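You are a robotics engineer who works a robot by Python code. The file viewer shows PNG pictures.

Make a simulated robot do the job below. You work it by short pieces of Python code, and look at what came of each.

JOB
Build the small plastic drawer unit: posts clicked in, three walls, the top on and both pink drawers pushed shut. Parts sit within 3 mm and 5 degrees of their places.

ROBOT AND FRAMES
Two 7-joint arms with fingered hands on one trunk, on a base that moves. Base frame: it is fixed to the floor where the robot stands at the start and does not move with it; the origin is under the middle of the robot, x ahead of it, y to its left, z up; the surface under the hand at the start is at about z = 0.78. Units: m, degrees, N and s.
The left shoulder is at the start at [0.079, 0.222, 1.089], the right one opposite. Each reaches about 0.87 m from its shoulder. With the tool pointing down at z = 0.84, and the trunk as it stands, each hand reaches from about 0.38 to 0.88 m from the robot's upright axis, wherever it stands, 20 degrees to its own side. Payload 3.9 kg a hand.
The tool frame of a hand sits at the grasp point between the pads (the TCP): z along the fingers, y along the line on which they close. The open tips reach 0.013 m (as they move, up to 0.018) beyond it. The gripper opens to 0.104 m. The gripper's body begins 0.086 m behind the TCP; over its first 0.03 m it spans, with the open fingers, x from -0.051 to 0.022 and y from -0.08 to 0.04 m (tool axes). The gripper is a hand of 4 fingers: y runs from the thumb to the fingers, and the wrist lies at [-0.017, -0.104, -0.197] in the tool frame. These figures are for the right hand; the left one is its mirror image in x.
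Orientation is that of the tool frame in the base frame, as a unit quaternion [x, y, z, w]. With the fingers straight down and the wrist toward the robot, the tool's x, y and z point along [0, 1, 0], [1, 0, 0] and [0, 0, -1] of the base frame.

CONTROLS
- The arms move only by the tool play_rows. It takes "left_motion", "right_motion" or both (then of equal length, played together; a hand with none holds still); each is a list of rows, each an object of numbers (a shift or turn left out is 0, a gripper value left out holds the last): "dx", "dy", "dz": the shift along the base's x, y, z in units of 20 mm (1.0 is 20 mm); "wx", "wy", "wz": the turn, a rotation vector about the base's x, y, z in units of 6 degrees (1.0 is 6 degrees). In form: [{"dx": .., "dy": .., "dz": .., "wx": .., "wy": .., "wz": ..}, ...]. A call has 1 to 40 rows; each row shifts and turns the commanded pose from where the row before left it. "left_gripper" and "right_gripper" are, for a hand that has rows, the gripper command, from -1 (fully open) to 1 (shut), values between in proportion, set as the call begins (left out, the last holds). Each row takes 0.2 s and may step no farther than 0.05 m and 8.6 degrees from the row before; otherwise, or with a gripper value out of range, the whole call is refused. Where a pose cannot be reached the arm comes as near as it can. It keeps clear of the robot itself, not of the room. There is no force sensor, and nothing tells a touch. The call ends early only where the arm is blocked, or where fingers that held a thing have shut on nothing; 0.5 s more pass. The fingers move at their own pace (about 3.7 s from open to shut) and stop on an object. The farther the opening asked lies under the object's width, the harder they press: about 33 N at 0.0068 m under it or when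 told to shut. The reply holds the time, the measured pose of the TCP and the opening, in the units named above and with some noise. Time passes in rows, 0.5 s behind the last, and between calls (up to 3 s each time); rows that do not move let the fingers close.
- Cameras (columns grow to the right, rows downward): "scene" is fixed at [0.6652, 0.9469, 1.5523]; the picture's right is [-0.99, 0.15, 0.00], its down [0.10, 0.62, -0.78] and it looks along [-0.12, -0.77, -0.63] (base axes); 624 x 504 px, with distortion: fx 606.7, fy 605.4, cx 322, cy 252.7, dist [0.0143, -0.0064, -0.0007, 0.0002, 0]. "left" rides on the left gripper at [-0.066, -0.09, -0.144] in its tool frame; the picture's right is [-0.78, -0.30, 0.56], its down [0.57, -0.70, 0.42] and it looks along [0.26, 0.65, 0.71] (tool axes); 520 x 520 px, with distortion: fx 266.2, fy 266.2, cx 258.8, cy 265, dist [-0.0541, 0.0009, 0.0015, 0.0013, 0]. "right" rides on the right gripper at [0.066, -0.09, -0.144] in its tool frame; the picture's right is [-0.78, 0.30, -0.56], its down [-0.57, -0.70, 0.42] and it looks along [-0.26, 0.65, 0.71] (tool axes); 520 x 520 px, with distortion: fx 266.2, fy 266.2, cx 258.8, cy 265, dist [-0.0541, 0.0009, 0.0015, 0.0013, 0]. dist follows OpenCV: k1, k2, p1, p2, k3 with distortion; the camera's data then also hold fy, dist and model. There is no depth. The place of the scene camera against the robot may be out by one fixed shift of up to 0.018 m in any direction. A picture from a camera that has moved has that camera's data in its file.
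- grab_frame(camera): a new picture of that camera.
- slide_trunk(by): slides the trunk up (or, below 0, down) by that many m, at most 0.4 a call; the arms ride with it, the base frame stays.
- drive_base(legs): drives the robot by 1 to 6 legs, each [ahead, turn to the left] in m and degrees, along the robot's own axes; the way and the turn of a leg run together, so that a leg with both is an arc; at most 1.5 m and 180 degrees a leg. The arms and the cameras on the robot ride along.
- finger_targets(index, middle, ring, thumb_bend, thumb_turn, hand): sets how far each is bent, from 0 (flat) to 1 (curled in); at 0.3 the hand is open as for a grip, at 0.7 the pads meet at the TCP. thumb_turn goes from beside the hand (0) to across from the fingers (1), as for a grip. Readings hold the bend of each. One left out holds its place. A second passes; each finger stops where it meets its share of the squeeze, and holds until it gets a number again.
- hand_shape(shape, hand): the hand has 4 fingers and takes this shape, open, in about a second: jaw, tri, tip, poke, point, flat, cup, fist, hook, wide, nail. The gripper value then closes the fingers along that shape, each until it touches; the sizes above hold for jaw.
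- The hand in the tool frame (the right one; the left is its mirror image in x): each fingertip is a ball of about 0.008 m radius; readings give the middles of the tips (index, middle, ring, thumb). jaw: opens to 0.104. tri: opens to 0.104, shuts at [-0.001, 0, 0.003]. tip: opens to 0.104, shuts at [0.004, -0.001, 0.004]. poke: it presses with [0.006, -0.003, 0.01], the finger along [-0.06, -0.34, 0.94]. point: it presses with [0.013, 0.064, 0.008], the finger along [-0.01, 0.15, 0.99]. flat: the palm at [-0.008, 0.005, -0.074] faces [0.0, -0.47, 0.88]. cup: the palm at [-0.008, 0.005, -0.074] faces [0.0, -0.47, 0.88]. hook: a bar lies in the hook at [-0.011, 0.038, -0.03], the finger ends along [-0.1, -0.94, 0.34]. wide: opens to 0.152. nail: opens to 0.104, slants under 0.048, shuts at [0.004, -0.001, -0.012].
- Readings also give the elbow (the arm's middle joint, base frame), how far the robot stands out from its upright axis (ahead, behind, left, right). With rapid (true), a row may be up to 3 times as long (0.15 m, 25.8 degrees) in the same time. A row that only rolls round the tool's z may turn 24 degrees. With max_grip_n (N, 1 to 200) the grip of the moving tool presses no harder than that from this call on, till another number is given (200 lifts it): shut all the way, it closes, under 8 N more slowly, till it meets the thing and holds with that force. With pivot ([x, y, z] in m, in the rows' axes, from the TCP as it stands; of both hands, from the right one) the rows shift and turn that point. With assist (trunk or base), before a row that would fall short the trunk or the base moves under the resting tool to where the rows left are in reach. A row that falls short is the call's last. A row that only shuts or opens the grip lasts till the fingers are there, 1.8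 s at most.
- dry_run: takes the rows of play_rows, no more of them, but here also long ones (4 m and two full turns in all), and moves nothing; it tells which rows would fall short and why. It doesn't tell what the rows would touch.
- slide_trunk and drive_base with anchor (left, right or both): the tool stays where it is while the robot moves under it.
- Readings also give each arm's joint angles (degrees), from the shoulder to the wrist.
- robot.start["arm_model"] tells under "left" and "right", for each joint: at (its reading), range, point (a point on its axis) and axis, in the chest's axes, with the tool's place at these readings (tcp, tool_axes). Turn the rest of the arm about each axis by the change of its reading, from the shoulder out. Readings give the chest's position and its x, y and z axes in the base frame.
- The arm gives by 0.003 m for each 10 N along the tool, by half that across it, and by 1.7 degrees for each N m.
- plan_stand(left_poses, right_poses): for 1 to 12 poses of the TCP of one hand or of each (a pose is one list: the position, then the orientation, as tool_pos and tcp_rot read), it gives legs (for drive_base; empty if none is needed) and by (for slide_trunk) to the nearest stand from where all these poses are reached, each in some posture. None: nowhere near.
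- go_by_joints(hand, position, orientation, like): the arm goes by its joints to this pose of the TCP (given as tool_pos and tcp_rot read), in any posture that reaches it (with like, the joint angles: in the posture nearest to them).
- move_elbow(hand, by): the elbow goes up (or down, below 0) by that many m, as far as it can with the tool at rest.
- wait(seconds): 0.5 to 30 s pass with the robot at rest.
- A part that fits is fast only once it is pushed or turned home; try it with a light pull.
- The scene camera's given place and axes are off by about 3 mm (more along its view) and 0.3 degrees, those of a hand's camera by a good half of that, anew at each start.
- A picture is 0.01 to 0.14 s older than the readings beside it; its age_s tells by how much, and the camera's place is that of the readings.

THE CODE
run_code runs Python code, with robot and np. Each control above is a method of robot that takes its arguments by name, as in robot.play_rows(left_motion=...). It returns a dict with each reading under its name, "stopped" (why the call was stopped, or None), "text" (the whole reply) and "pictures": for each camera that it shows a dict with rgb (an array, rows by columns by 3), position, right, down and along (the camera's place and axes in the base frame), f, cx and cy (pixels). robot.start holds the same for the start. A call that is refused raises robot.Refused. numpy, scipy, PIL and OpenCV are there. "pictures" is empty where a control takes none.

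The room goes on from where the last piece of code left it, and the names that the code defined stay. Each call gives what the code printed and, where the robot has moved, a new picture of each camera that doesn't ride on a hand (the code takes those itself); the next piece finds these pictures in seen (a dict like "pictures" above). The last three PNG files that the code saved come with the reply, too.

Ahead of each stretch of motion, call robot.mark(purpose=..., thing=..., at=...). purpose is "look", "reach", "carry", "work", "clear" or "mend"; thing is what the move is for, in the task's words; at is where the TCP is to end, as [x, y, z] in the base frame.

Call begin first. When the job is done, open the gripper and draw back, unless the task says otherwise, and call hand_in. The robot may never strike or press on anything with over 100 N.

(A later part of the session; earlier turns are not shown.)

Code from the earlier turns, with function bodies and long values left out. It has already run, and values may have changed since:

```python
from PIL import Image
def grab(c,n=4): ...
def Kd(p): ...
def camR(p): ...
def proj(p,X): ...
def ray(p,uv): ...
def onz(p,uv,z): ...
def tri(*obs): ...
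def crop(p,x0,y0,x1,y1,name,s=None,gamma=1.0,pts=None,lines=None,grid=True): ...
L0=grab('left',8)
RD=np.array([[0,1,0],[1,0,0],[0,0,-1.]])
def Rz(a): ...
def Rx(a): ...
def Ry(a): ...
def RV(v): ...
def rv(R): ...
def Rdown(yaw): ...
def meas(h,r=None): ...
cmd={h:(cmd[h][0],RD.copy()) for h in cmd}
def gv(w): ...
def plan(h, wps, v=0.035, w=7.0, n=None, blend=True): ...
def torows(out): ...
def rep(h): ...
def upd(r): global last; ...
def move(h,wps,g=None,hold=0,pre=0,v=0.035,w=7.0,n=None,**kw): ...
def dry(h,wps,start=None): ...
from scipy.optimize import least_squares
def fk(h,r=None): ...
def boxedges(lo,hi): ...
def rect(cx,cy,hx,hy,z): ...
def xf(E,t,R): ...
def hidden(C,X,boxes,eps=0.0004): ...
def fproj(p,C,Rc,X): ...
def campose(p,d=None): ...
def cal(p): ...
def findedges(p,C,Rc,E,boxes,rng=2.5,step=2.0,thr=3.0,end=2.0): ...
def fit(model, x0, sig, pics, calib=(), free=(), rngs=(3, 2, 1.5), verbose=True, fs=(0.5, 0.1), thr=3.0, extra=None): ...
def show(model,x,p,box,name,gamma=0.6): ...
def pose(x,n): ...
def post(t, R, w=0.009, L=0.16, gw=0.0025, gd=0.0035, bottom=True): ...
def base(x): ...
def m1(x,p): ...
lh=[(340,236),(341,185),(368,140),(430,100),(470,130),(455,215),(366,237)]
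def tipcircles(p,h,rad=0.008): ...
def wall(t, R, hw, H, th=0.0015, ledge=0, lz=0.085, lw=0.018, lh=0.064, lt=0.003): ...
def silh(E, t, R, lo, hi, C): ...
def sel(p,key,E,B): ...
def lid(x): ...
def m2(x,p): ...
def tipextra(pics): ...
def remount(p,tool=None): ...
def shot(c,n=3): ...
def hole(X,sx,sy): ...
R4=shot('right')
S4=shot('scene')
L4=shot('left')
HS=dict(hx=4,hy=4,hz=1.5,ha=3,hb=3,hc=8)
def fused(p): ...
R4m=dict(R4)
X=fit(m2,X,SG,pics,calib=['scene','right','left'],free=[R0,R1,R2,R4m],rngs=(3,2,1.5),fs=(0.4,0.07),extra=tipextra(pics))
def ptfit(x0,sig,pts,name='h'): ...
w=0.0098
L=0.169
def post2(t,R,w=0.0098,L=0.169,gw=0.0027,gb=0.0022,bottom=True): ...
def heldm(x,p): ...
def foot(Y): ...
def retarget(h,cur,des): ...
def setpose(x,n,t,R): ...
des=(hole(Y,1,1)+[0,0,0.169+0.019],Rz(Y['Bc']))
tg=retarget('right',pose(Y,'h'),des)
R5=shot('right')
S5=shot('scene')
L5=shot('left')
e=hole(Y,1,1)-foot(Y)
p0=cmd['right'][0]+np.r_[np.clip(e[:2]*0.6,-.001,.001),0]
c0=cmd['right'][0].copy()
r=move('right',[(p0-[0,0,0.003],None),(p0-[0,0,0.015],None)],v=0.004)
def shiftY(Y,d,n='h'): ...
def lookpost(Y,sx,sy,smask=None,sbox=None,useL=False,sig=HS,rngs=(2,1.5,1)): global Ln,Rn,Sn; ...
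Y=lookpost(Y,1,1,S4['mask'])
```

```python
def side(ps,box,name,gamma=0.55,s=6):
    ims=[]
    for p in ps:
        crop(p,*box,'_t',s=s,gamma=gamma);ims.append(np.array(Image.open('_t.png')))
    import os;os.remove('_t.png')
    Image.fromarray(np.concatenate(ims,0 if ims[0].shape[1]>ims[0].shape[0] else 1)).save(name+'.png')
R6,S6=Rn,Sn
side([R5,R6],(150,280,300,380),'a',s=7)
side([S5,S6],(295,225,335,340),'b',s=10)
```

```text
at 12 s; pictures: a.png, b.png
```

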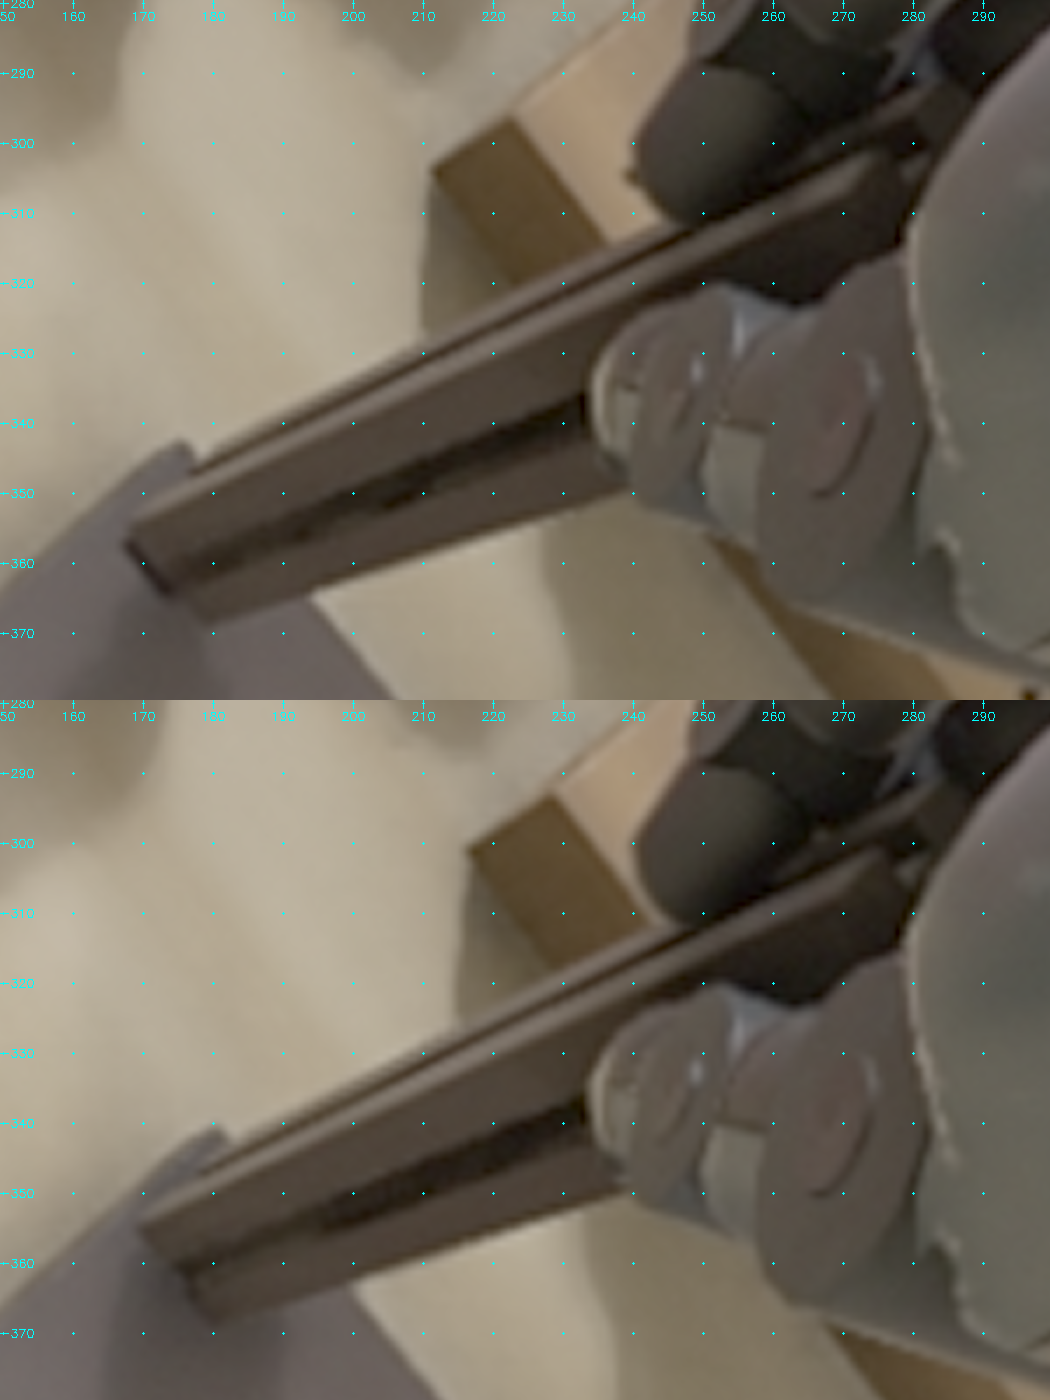

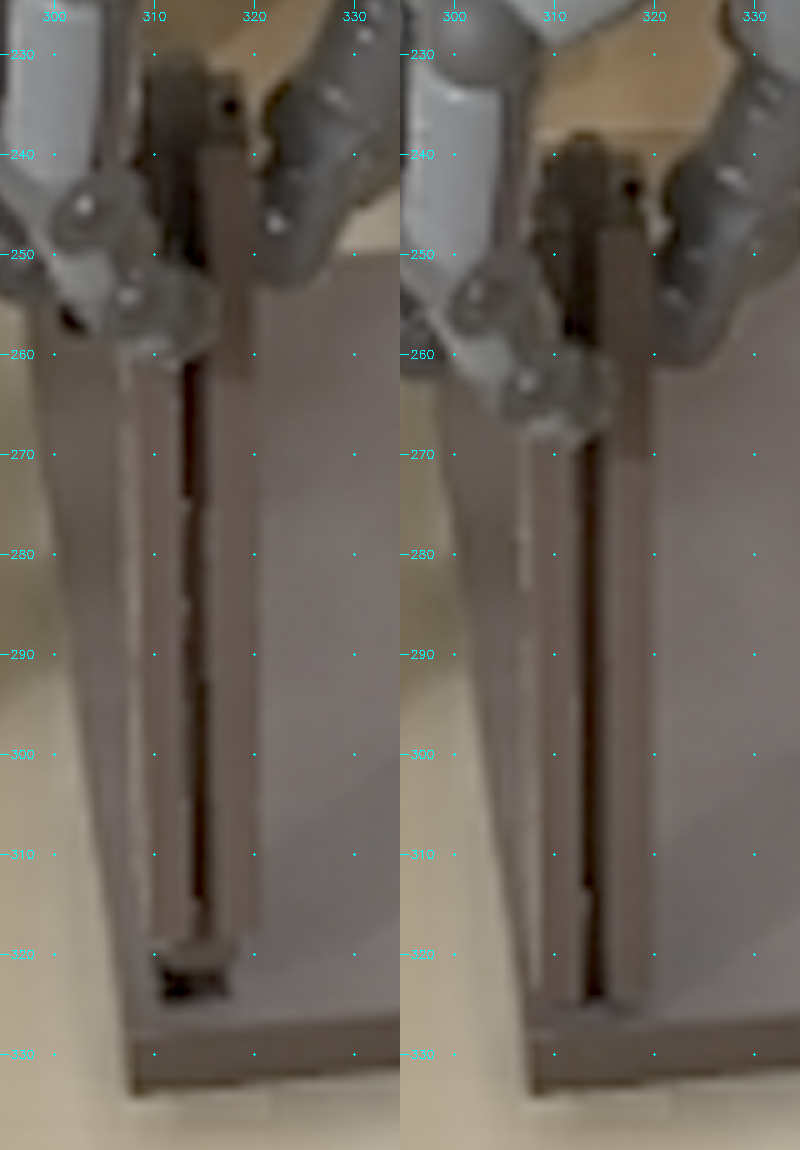

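```python
p0=cmd['right'][0].copy()
robot.mark(purpose='work',thing='first post',at=list(p0-[0,0,0.012]))
r=move('right',[(p0+[0.0005,-0.0003,-0.012],None)],v=0.004)
print(r['right_fingertips'],fk('right')[0],r['chest position'])
R7=shot('right');S7=shot('scene')
side([R6,R7],(150,280,300,380),'a',s=7)
side([S6,S7],(295,225,335,340),'b',s=10)
```

```text
right t 13.0 pos [0.5678 0.2303 0.9423] err mm [-2.7  1.   7.4] rot err [ 0.25 -0.43  0.01] open 0.0105 bend [0.71, 0.64, 0.7, 0.66, 1.0] stopped None
[[0.0078, 0.0093, 0.0018], [-0.0102, 0.0164, 0.0032], [-0.0304, 0.0079, 0.0013], [-0.0012, -0.0109, 0.0021]] [0.5688 0.2298 0.9416] [-0.0005, -0.0009, 1.0861]
at 13 s; pictures: scene, a.png, b.png
```

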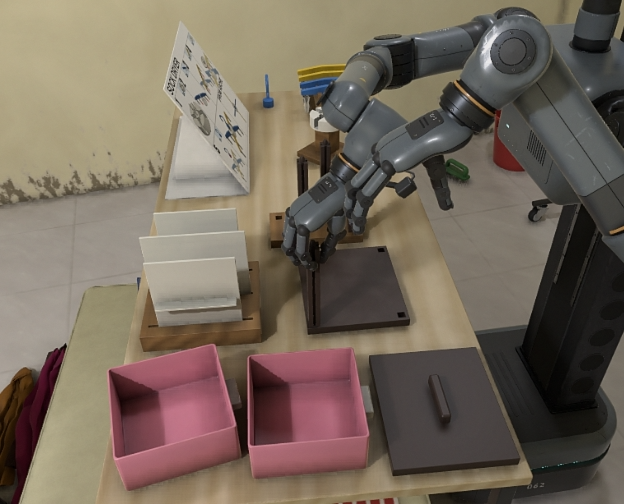

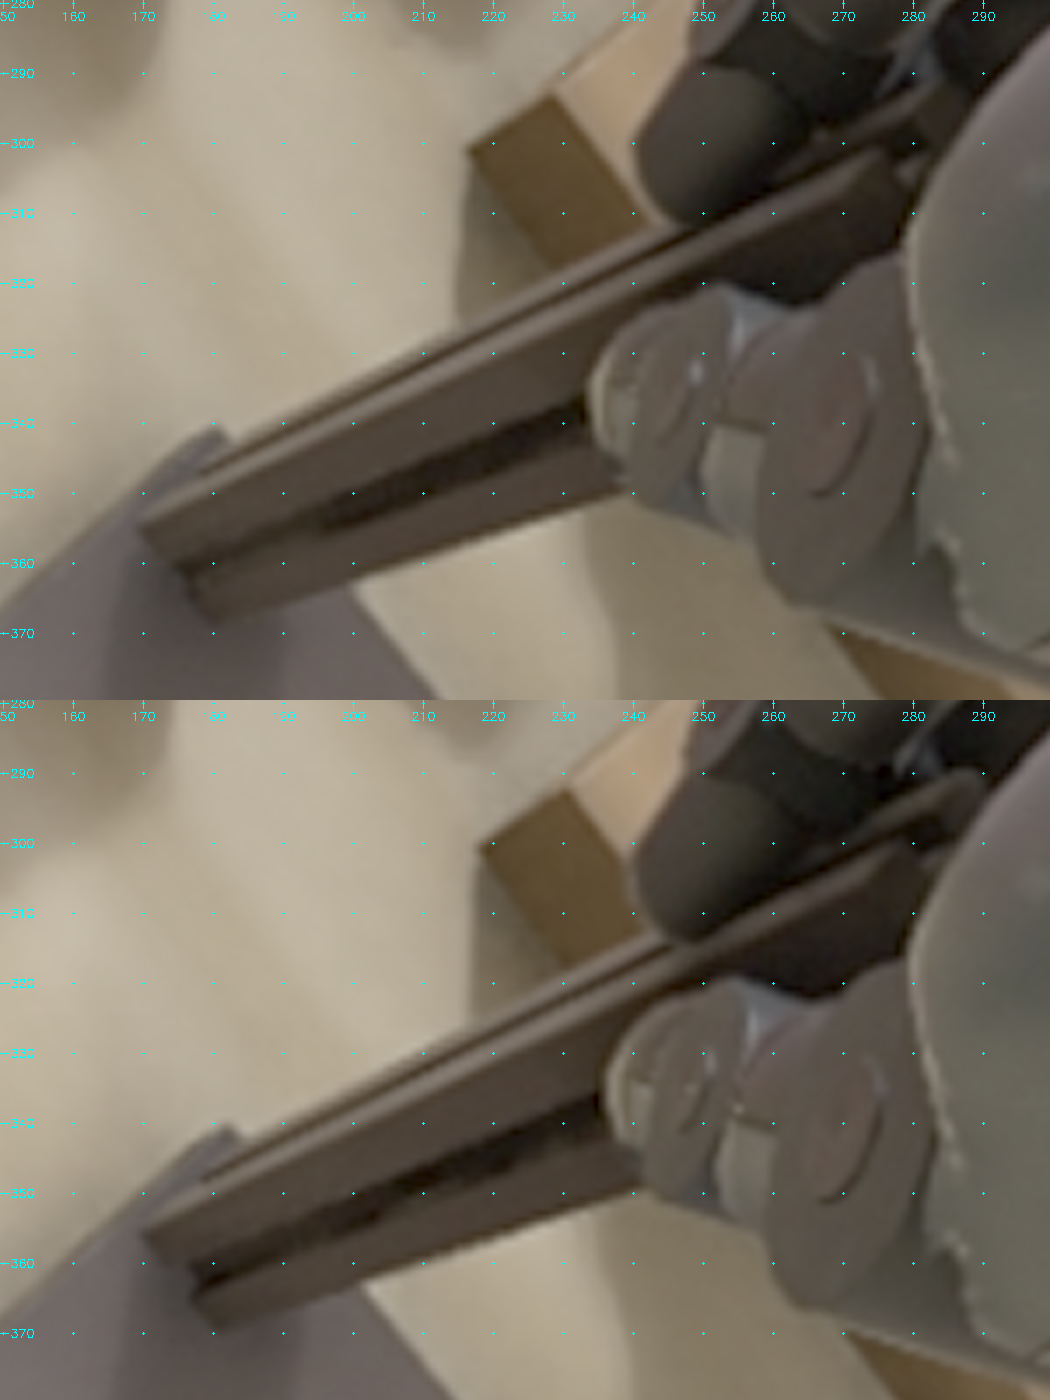

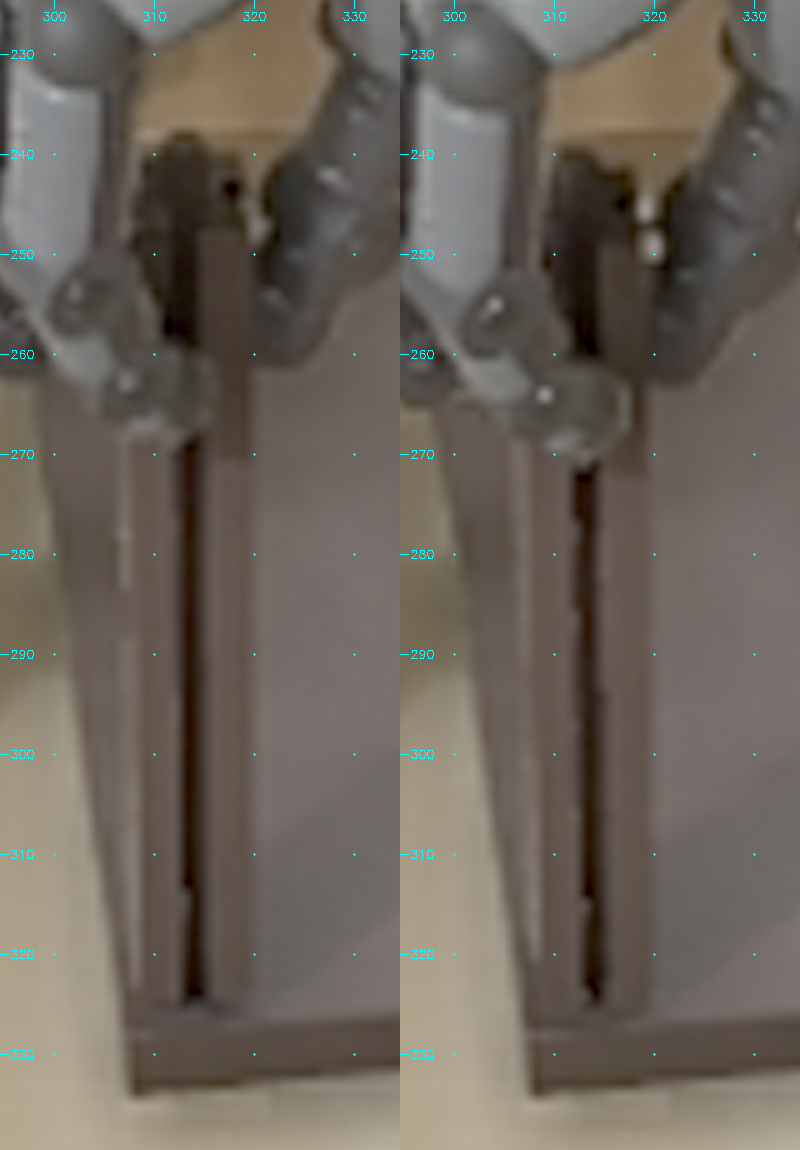

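```python
p1_=cmd['right'][0].copy()
r=move('right',[(p1_+[0,0,0.0135],None)],v=0.005)
print(r['right_fingertips'],fk('right')[0],r['chest position'])
R8=shot('right');S8=shot('scene')
side([R7,R8],(150,280,300,380),'a',s=7)
side([S6,S7,S8],(295,225,335,340),'b',s=10)
```

```text
right t 14.3 pos [0.5686 0.2303 0.9498] err mm [-1.9  1.   1.4] rot err [-0.05 -0.07  0.  ] open 0.0104 bend [0.71, 0.64, 0.7, 0.66, 1.0] stopped None
[[0.0078, 0.0093, 0.0018], [-0.0102, 0.0164, 0.0032], [-0.0304, 0.0079, 0.0013], [-0.0001, -0.0124, 0.002]] [0.5682 0.2292 0.9478] [-0.0001, -0.0006, 1.0865]
at 14 s; pictures: scene, a.png, b.png
```

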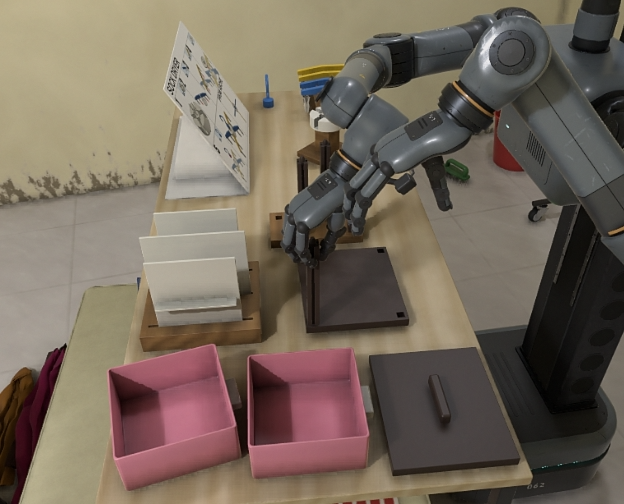

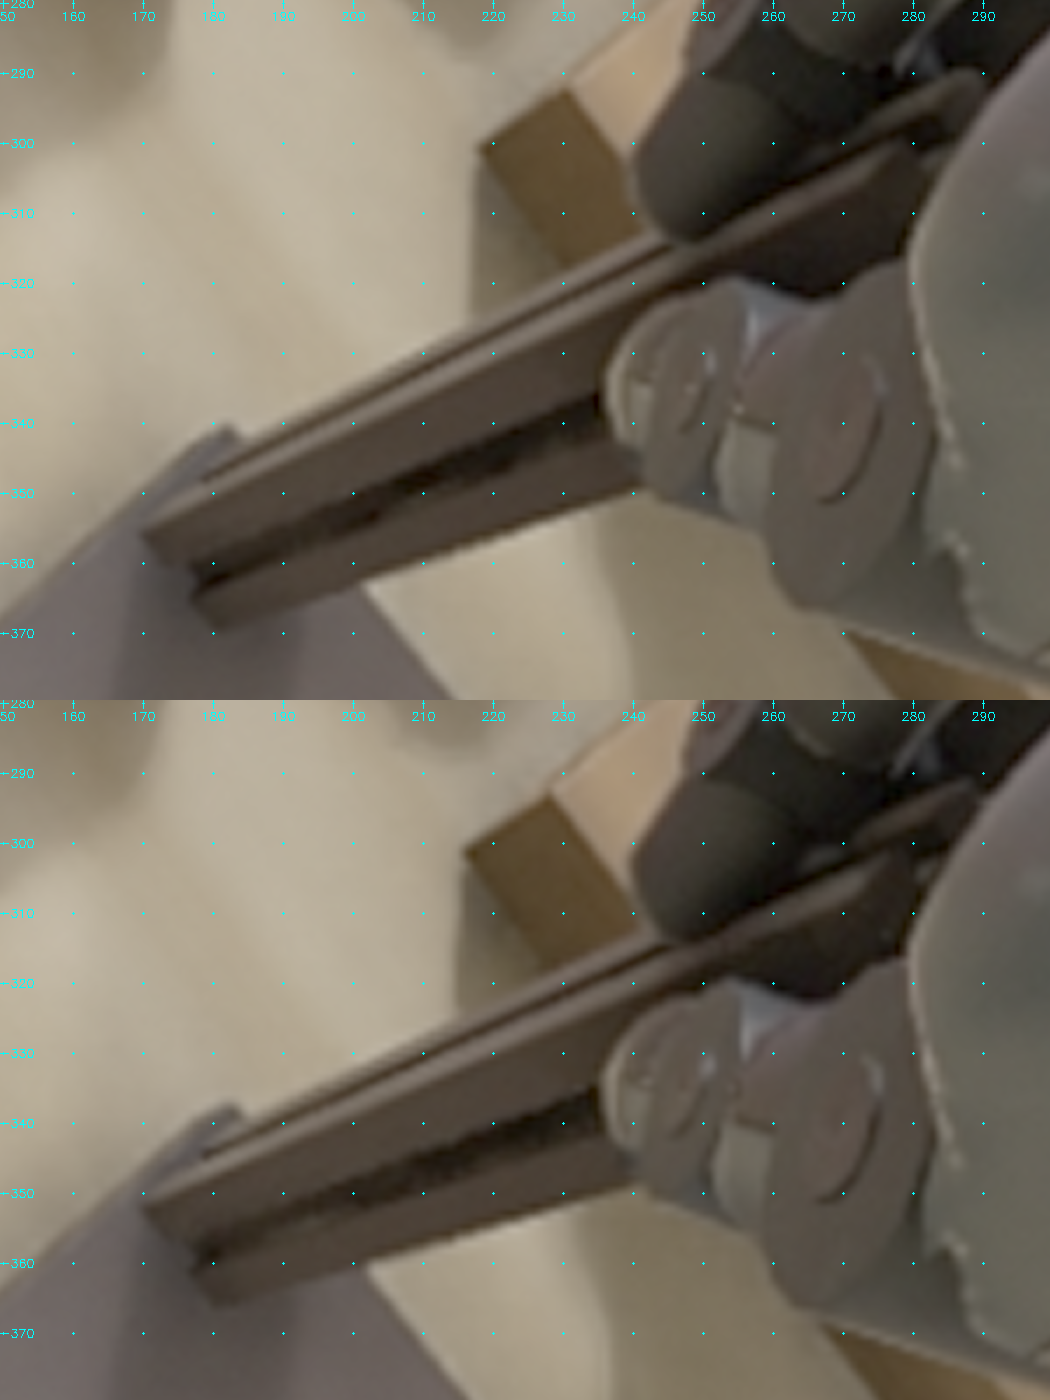

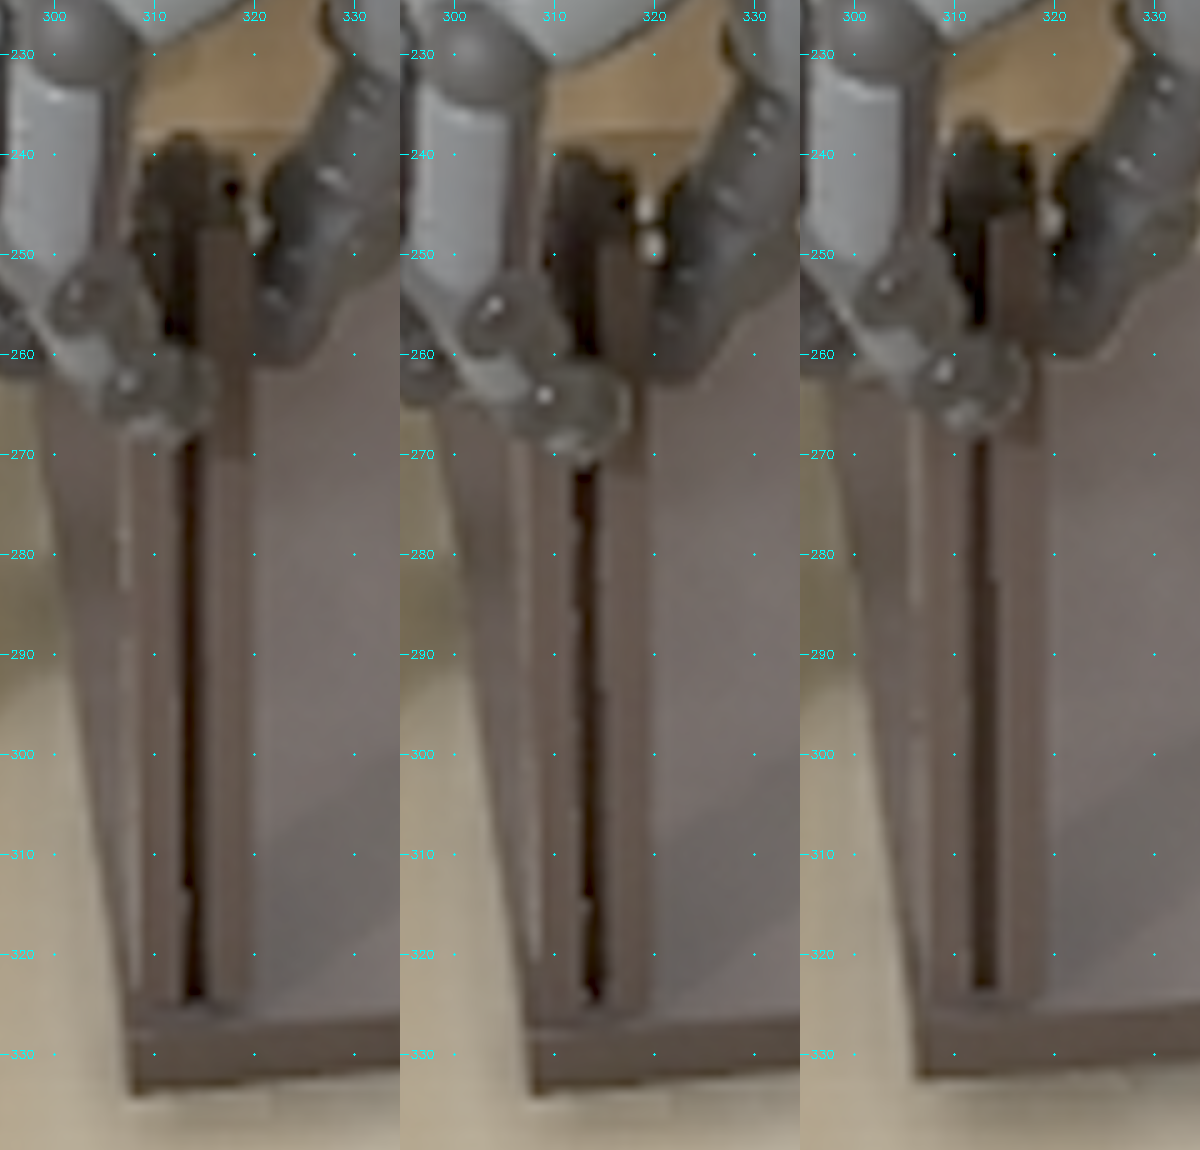

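```python
r=move('right',[(p1_+[0,0,-0.001],None)],v=0.005)
print(r['right_fingertips'])
S9=shot('scene')
robot.mark(purpose='clear',thing='first post',at=[0.57,0.229,1.01])
r=move('right',[(p1_+[-0.001,0,0.007],None)],n=1,g=gv(0.044),hold=3)
def postgrasp(X,n,yaw=None):
    R=Rdown((X[f'p{n}c'] if yaw is None else yaw)+20.5)
    c=np.array([X[f'p{n}x']/1000,X[f'p{n}y']/1000,0.9445])
    return c-R@np.array([-0.0056,0.0013,0]),R
g3=postgrasp(X,'3',-3.8);print(g3)
robot.mark(purpose='reach',thing='second post',at=list(g3[0]))
c=cmd['right'][0]
r=move('right',[([c[0],c[1],1.0],None),([c[0]-0.005,c[1]-0.03,1.02],None),(g3[0]+[0.003,0.02,0.075],g3[1]),(g3[0]+[0,0,0.058],g3[1]),g3],v=[0.02,0.03,0.04,0.02,0.015])
R10=shot('right');S10=shot('scene');L10=shot('left')
R10['rack']='234'
show(m1,X,R10,(0,130,400,450),'a')
side([S7,S9,S10],(295,225,335,340),'b',s=10)
crop(L10,360,190,520,400,'c',gamma=0.6)
```

```text
right t 15.6 pos [0.5692 0.2314 0.9435] err mm [-1.3  2.1  9.6] rot err [ 0.34 -0.5   0.11] open 0.011 bend [0.71, 0.64, 0.7, 0.66, 1.0] stopped None
[[0.0078, 0.0093, 0.0018], [-0.0102, 0.0164, 0.0032], [-0.0304, 0.0079, 0.0013], [0.0001, -0.0111, 0.0009]]
right t 16.9 pos [0.5684 0.2301 0.9423] err mm [-1.1  0.8  0.4] rot err [ 0.04 -0.14  0.01] open 0.0439 bend [0.52, 0.52, 0.54, 0.57, 1.0] stopped None
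(array([ 0.4964, -0.0856,  0.9445]), array([[-0.2874,  0.9578,  0.    ],
       [ 0.9578,  0.2874,  0.    ],
       [ 0.    ,  0.    , -1.    ]]))
right t 21.1 pos [ 0.4967 -0.0843  0.9459] err mm [0.3 1.3 1.4] rot err [ 0.    0.   -0.03] open 0.0448 bend [0.53, 0.53, 0.53, 0.53, 1.0] stopped None
at 21 s; pictures: scene, a.png, b.png, c.png
```

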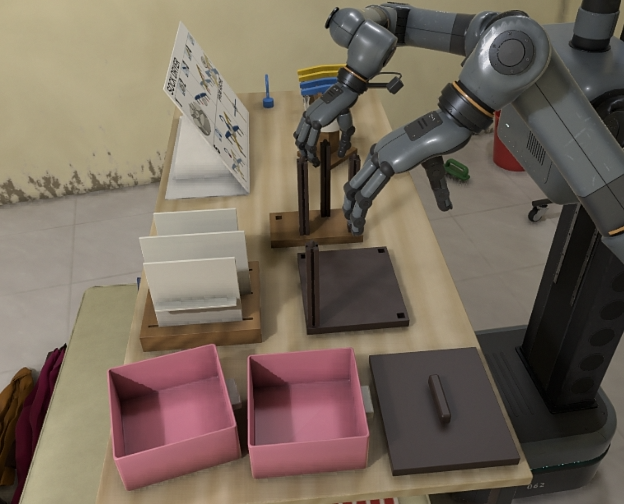

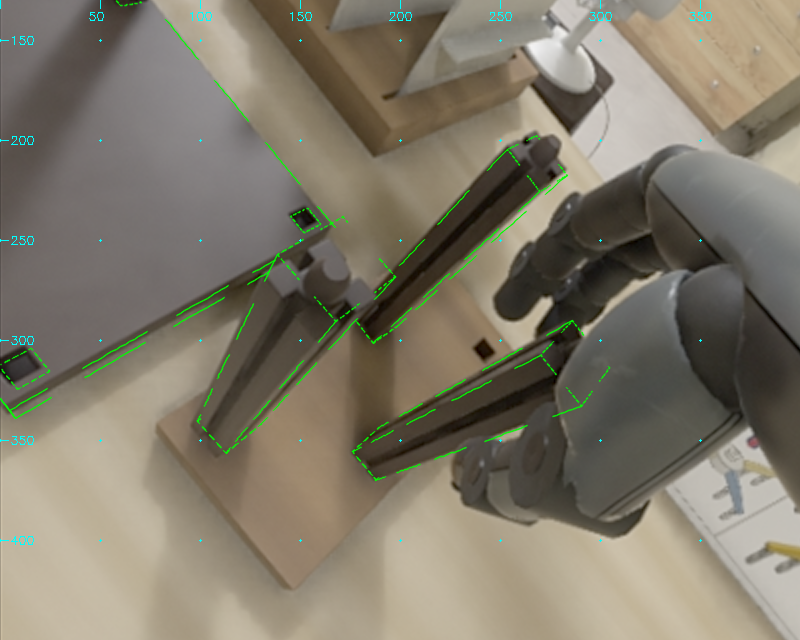

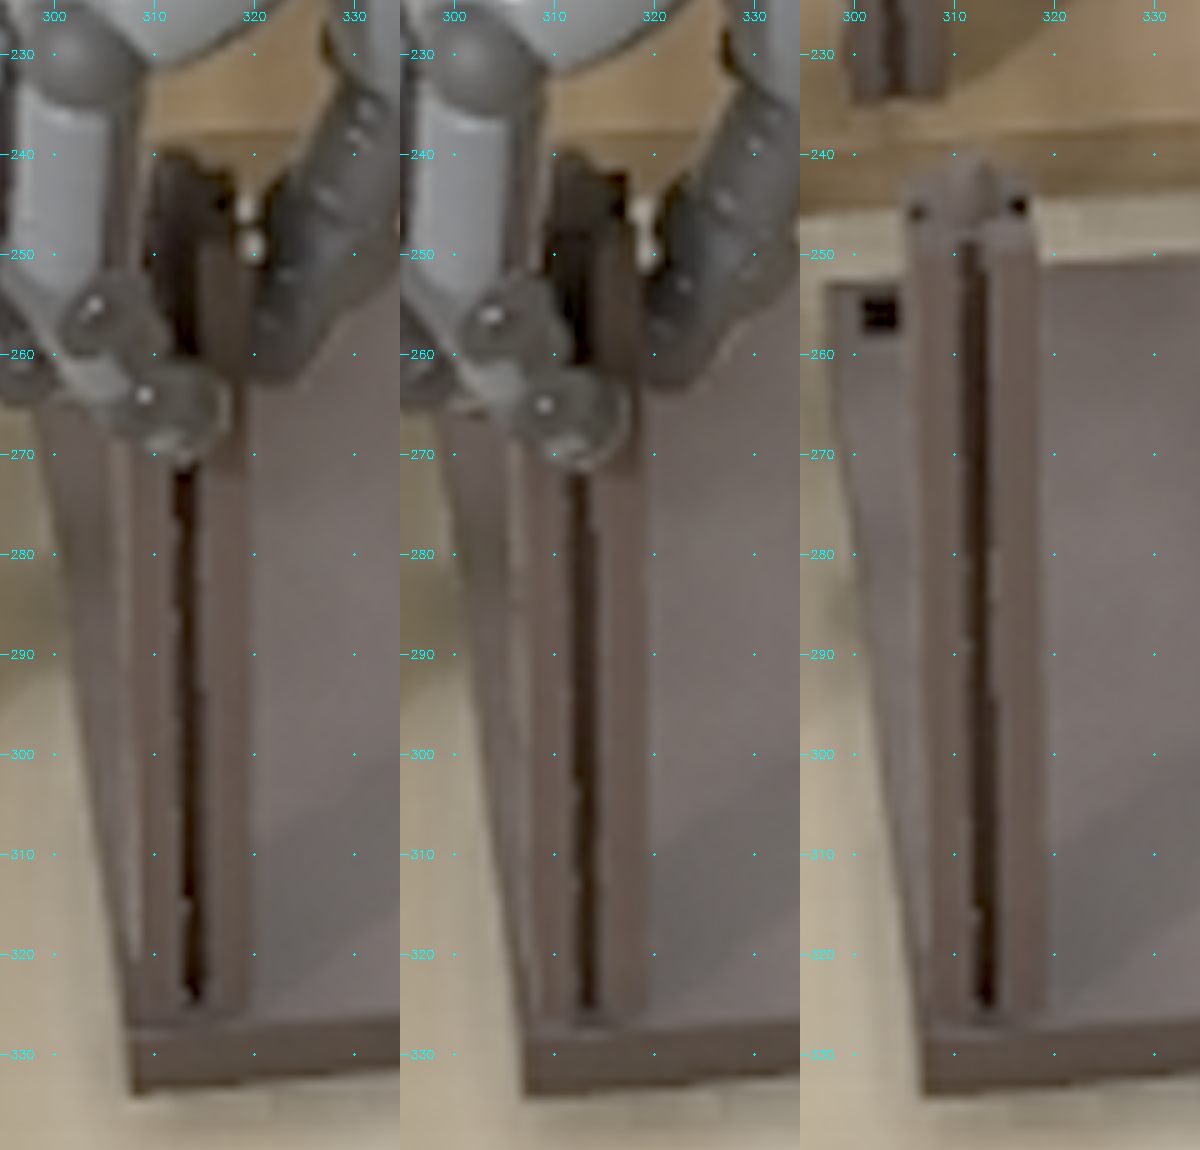

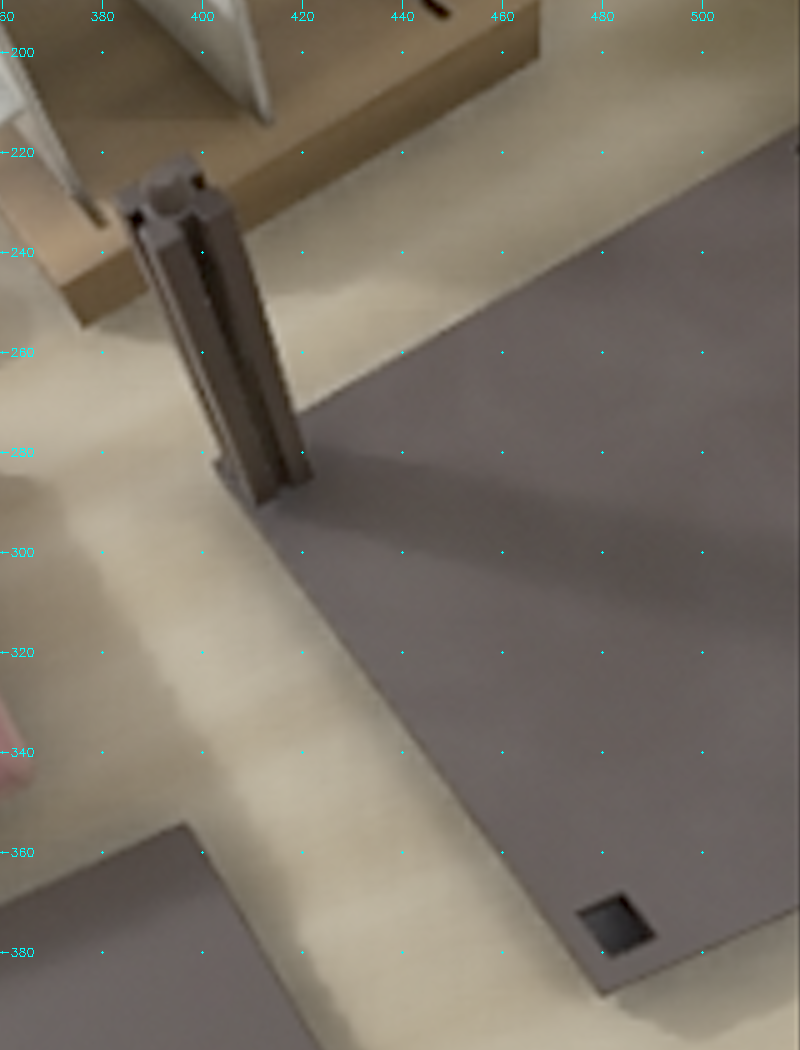

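```python
def post3(p,key,t,R,w=0.0098,L=0.169,gw=0.0025):
    if key not in p:
        o=R.T@(p['position']-t);o=o[:2]/np.linalg.norm(o[:2]);p[key]=[k for k in range(4) if (Rz(90*k)[:2,0]@o)>0.5]
    E,B=post(t,R,w,L,gw);G=[]
    for k in p[key]:
        Q=Rz(90*k)
        for s in (1,-1): G.append((Q@np.array([w,s*gw,0]),Q@np.array([w,s*gw,-L])))
    return E+list(xf(G,t,R)),B
def m3(x,p):
    E,B=base(x)
    for n in p['posts']:
        e,b=post3(p,'k'+n,*pose(x,n),w=x['pw']/1000,L=x['pL']/1000);E+=e;B+=b
    return E,B
def sg6(n,p=3,z=3,a=.5,c=2): return {n+'x':p,n+'y':p,n+'z':z,n+'a':a,n+'b':a,n+'c':c}
X['pL']=169.
X['Bx']+=1;X['By']+=1
setpose(X,'FL',hole(X,1,1)+[0,0,0.169],Rz(X['Bc']))
X.update(p4x=453,p4y=-28.5,p4z=969.5,p4a=0,p4b=0,p4c=-4)
R10['posts']=['FL','p2','p3','p4'];S10['posts']=['FL','p2','p3','p4'];L10['posts']=['FL']
R10['mask']=[[(222,350),(260,335),(276,320),(284,290),(300,250),(520,200),(520,520),(300,420),(224,380)]];S10['mask']=[lh];L10['mask']=L0['mask']
BS=dict(Bx=3,By=3,Bc=1)
X=fit(m3,X,{**BS,**sg6('FL'),**sg6('p2',z=.5),**sg6('p3',z=.5),**sg6('p4',z=.5)},[R10,S10,L10],free=[R10,L10],rngs=(3,2,1.2),fs=(0.5,0.1))
print(hole(X,1,1))
show(m3,X,R10,(0,0,400,400),'a');show(m3,X,L10,(370,210,450,300),'b')
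```

```text
Bx=491.61(0.10) By=137.25(0.13) Bc=-2.64(0.05) p2x=553.54(0.18) p2y=-33.31(0.21) p2z=969.15(0.26) p2a=0.08(0.08) p2b=0.11(0.10) p2c=-3.10(0.32) p3x=499.28(0.19) p3y=-90.21(0.22) p3z=969.71(0.32) p3a=-0.09(0.08) p3b=-0.20(0.10) p3c=-3.98(0.30) p4x=452.91(0.26) p4y=-27.83(0.22) p4z=969.33(0.41) p4a=0.28(0.08) p4b=-0.14(0.10) p4c=-2.44(0.31) FLx=572.50(0.14) FLy=225.23(0.25) FLz=969.22(0.38) FLa=-0.16(0.09) FLb=0.04(0.07) FLc=-4.37(0.33)
n,med [(895, 0.17), (772, 0.22), (289, 0.14)]
  d [-0.04 -0.    1.04  0.1  -0.12  0.07]
  d [ 0.1  -0.42 -0.08 -0.03 -0.02  0.07]
[0.5724 0.2253 0.7991]
at 21 s; pictures: a.png, b.png
```

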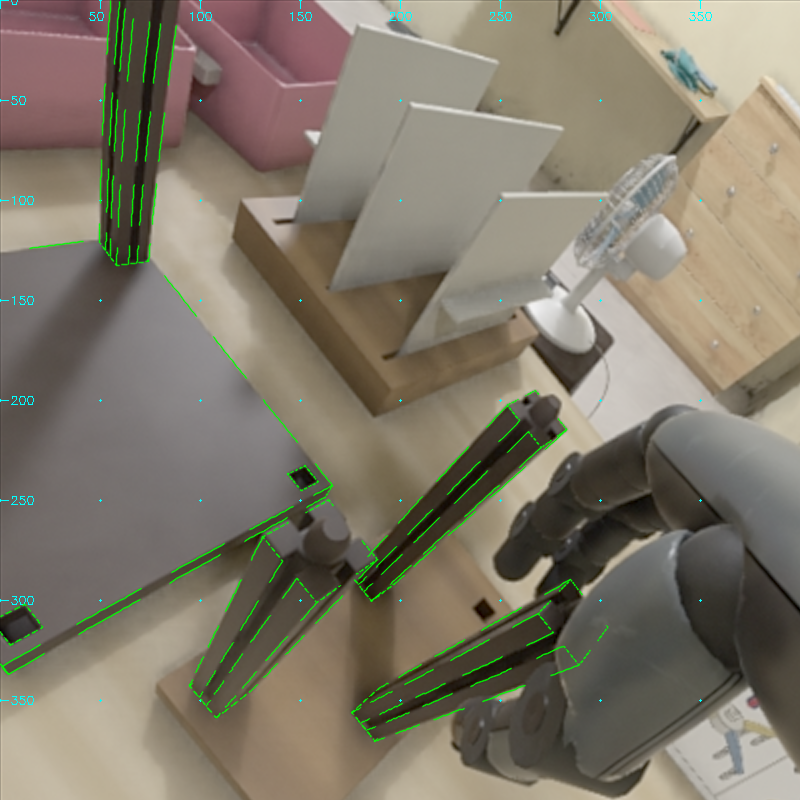

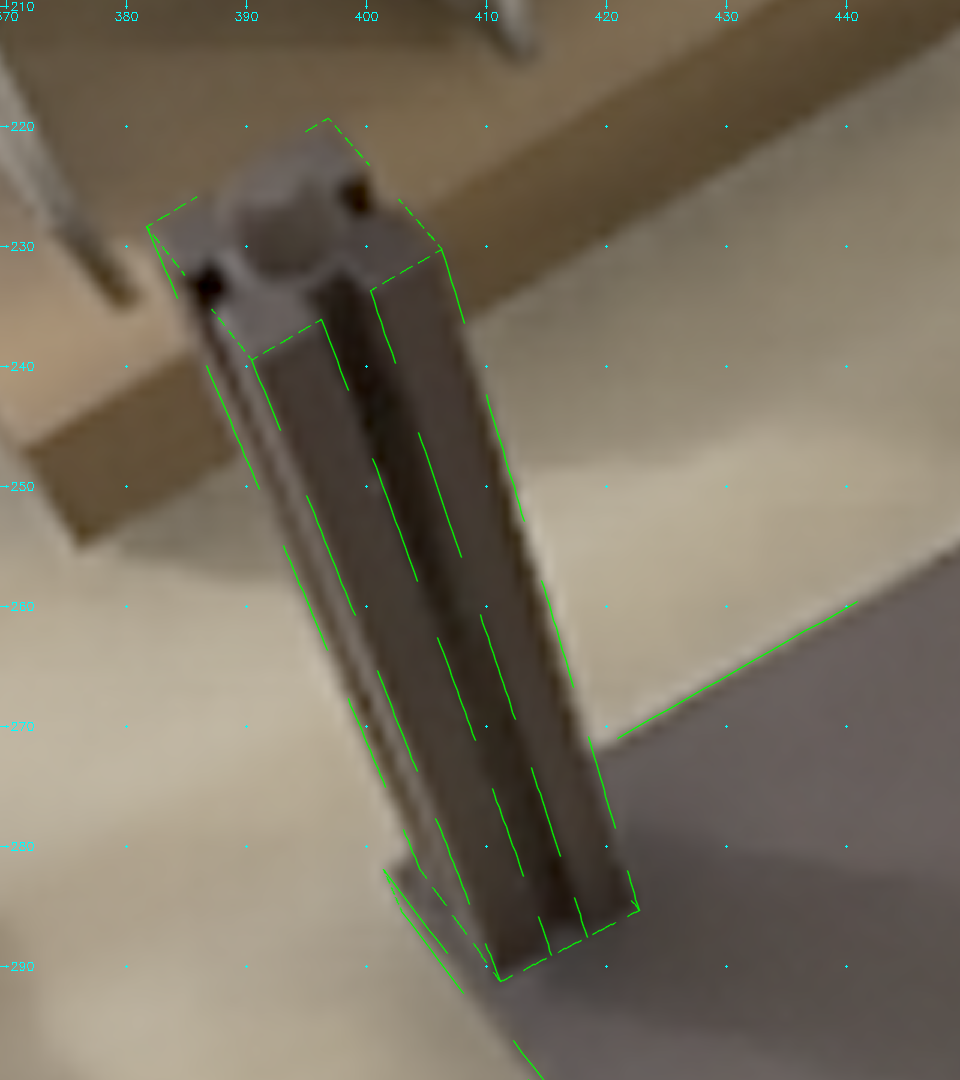

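```python
X['pL']=170.;X['pw']=9.9
def carry_post(n,sx,sy,via):
    g=cmd['right']
    r=move('right',[],g=1,hold=1)
    print(r['right_fingertips'])
    if r['right_opening']>0.016: r=move('right',[],hold=1);print(r['right_fingertips'])
    cur=(np.array([X[f'p{n}x']/1000,X[f'p{n}y']/1000,0.9695]),Rz(rv(g[1]@RD.T)[2]-20.5))
    des=(hole(X,sx,sy)+[0,0,0.170+0.021],Rz(X['Bc']))
    tg=retarget('right',cur,des)
    robot.mark(purpose='carry',thing='post',at=list(tg[0]-[0,0,0.021]))
    r=move('right',[(g[0]+[0,0,0.035],None)]+[(v,None) for v in via]+[(tg[0]+[0,-0.012,0.015],tg[1]),tg],v=[0.015]+[0.035]*len(via)+[0.035,0.015])
    print(r['right_fingertips'])
    Y=dict(X);setpose(Y,'h',*des);return Y
def heldm(x,p):
    E,B=base(x)
    for n in p['posts']:
        if n=='h':t,R=pose(x,n)
        else:t,R=hole(x,*HOLES[n])+[0,0,0.17],Rz(x['Bc'])
        e,b=post3(p,'k'+n,t,R,w=x['pw']/1000,L=x['pL']/1000);E+=e;B+=b
    return E,B
HOLES=dict(FL=(1,1),NL=(-1,1),FR=(1,-1),NR=(-1,-1))
placed=['FL']
def snap3():
    global Rn,Sn,Ln
    Rn=shot('right');Sn=shot('scene');Ln=shot('left');Rn['mask']=R4['mask'];Sn['mask']=[lh];Ln['mask']=L0['mask']
    for p in (Rn,Sn,Ln):p['posts']=placed+['h']
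def showpost(Y,sx,sy):
    u,v=proj(cal(Sn),hole(Y,sx,sy))[0].astype(int)
    show(heldm,Y,Sn,(u-45,v-105,u+45,v+20),'a');show(heldm,Y,Rn,(120,270,300,420),'c')
    u,v=proj(cal(Ln),hole(Y,sx,sy))[0].astype(int)
    if u<520: show(heldm,Y,Ln,(u-70,v-70,u+50,v+50),'b')
Y=carry_post('3',-1,1,[[0.499,-0.06,0.995],[0.497,0.01,0.995]])
snap3();showpost(Y,-1,1)
```

```text
right t 23.8 pos [ 0.4967 -0.0843  0.9457] err mm [0.3 1.3 1.2] rot err [ 0.09 -0.07 -0.03] open 0.008 bend [0.72, 0.63, 0.71, 0.65, 1.0] stopped None
[[0.0061, 0.0024, 0.0017], [-0.011, 0.0159, 0.0035], [-0.0296, 0.0046, 0.0003], [-0.0007, -0.0129, 0.002]]
right t 27.4 pos [0.4144 0.2373 0.9651] err mm [-1.9  0.4 -0. ] rot err [-0.03  0.16 -0.3 ] open 0.0048 bend [0.72, 0.63, 0.71, 0.66, 1.0] stopped None
[[0.0069, 0.0009, 0.0021], [-0.011, 0.0161, 0.0054], [-0.0301, 0.0034, -0.0007], [-0.0019, -0.0116, 0.003]]
at 27 s; pictures: scene, a.png, c.png, b.png
```

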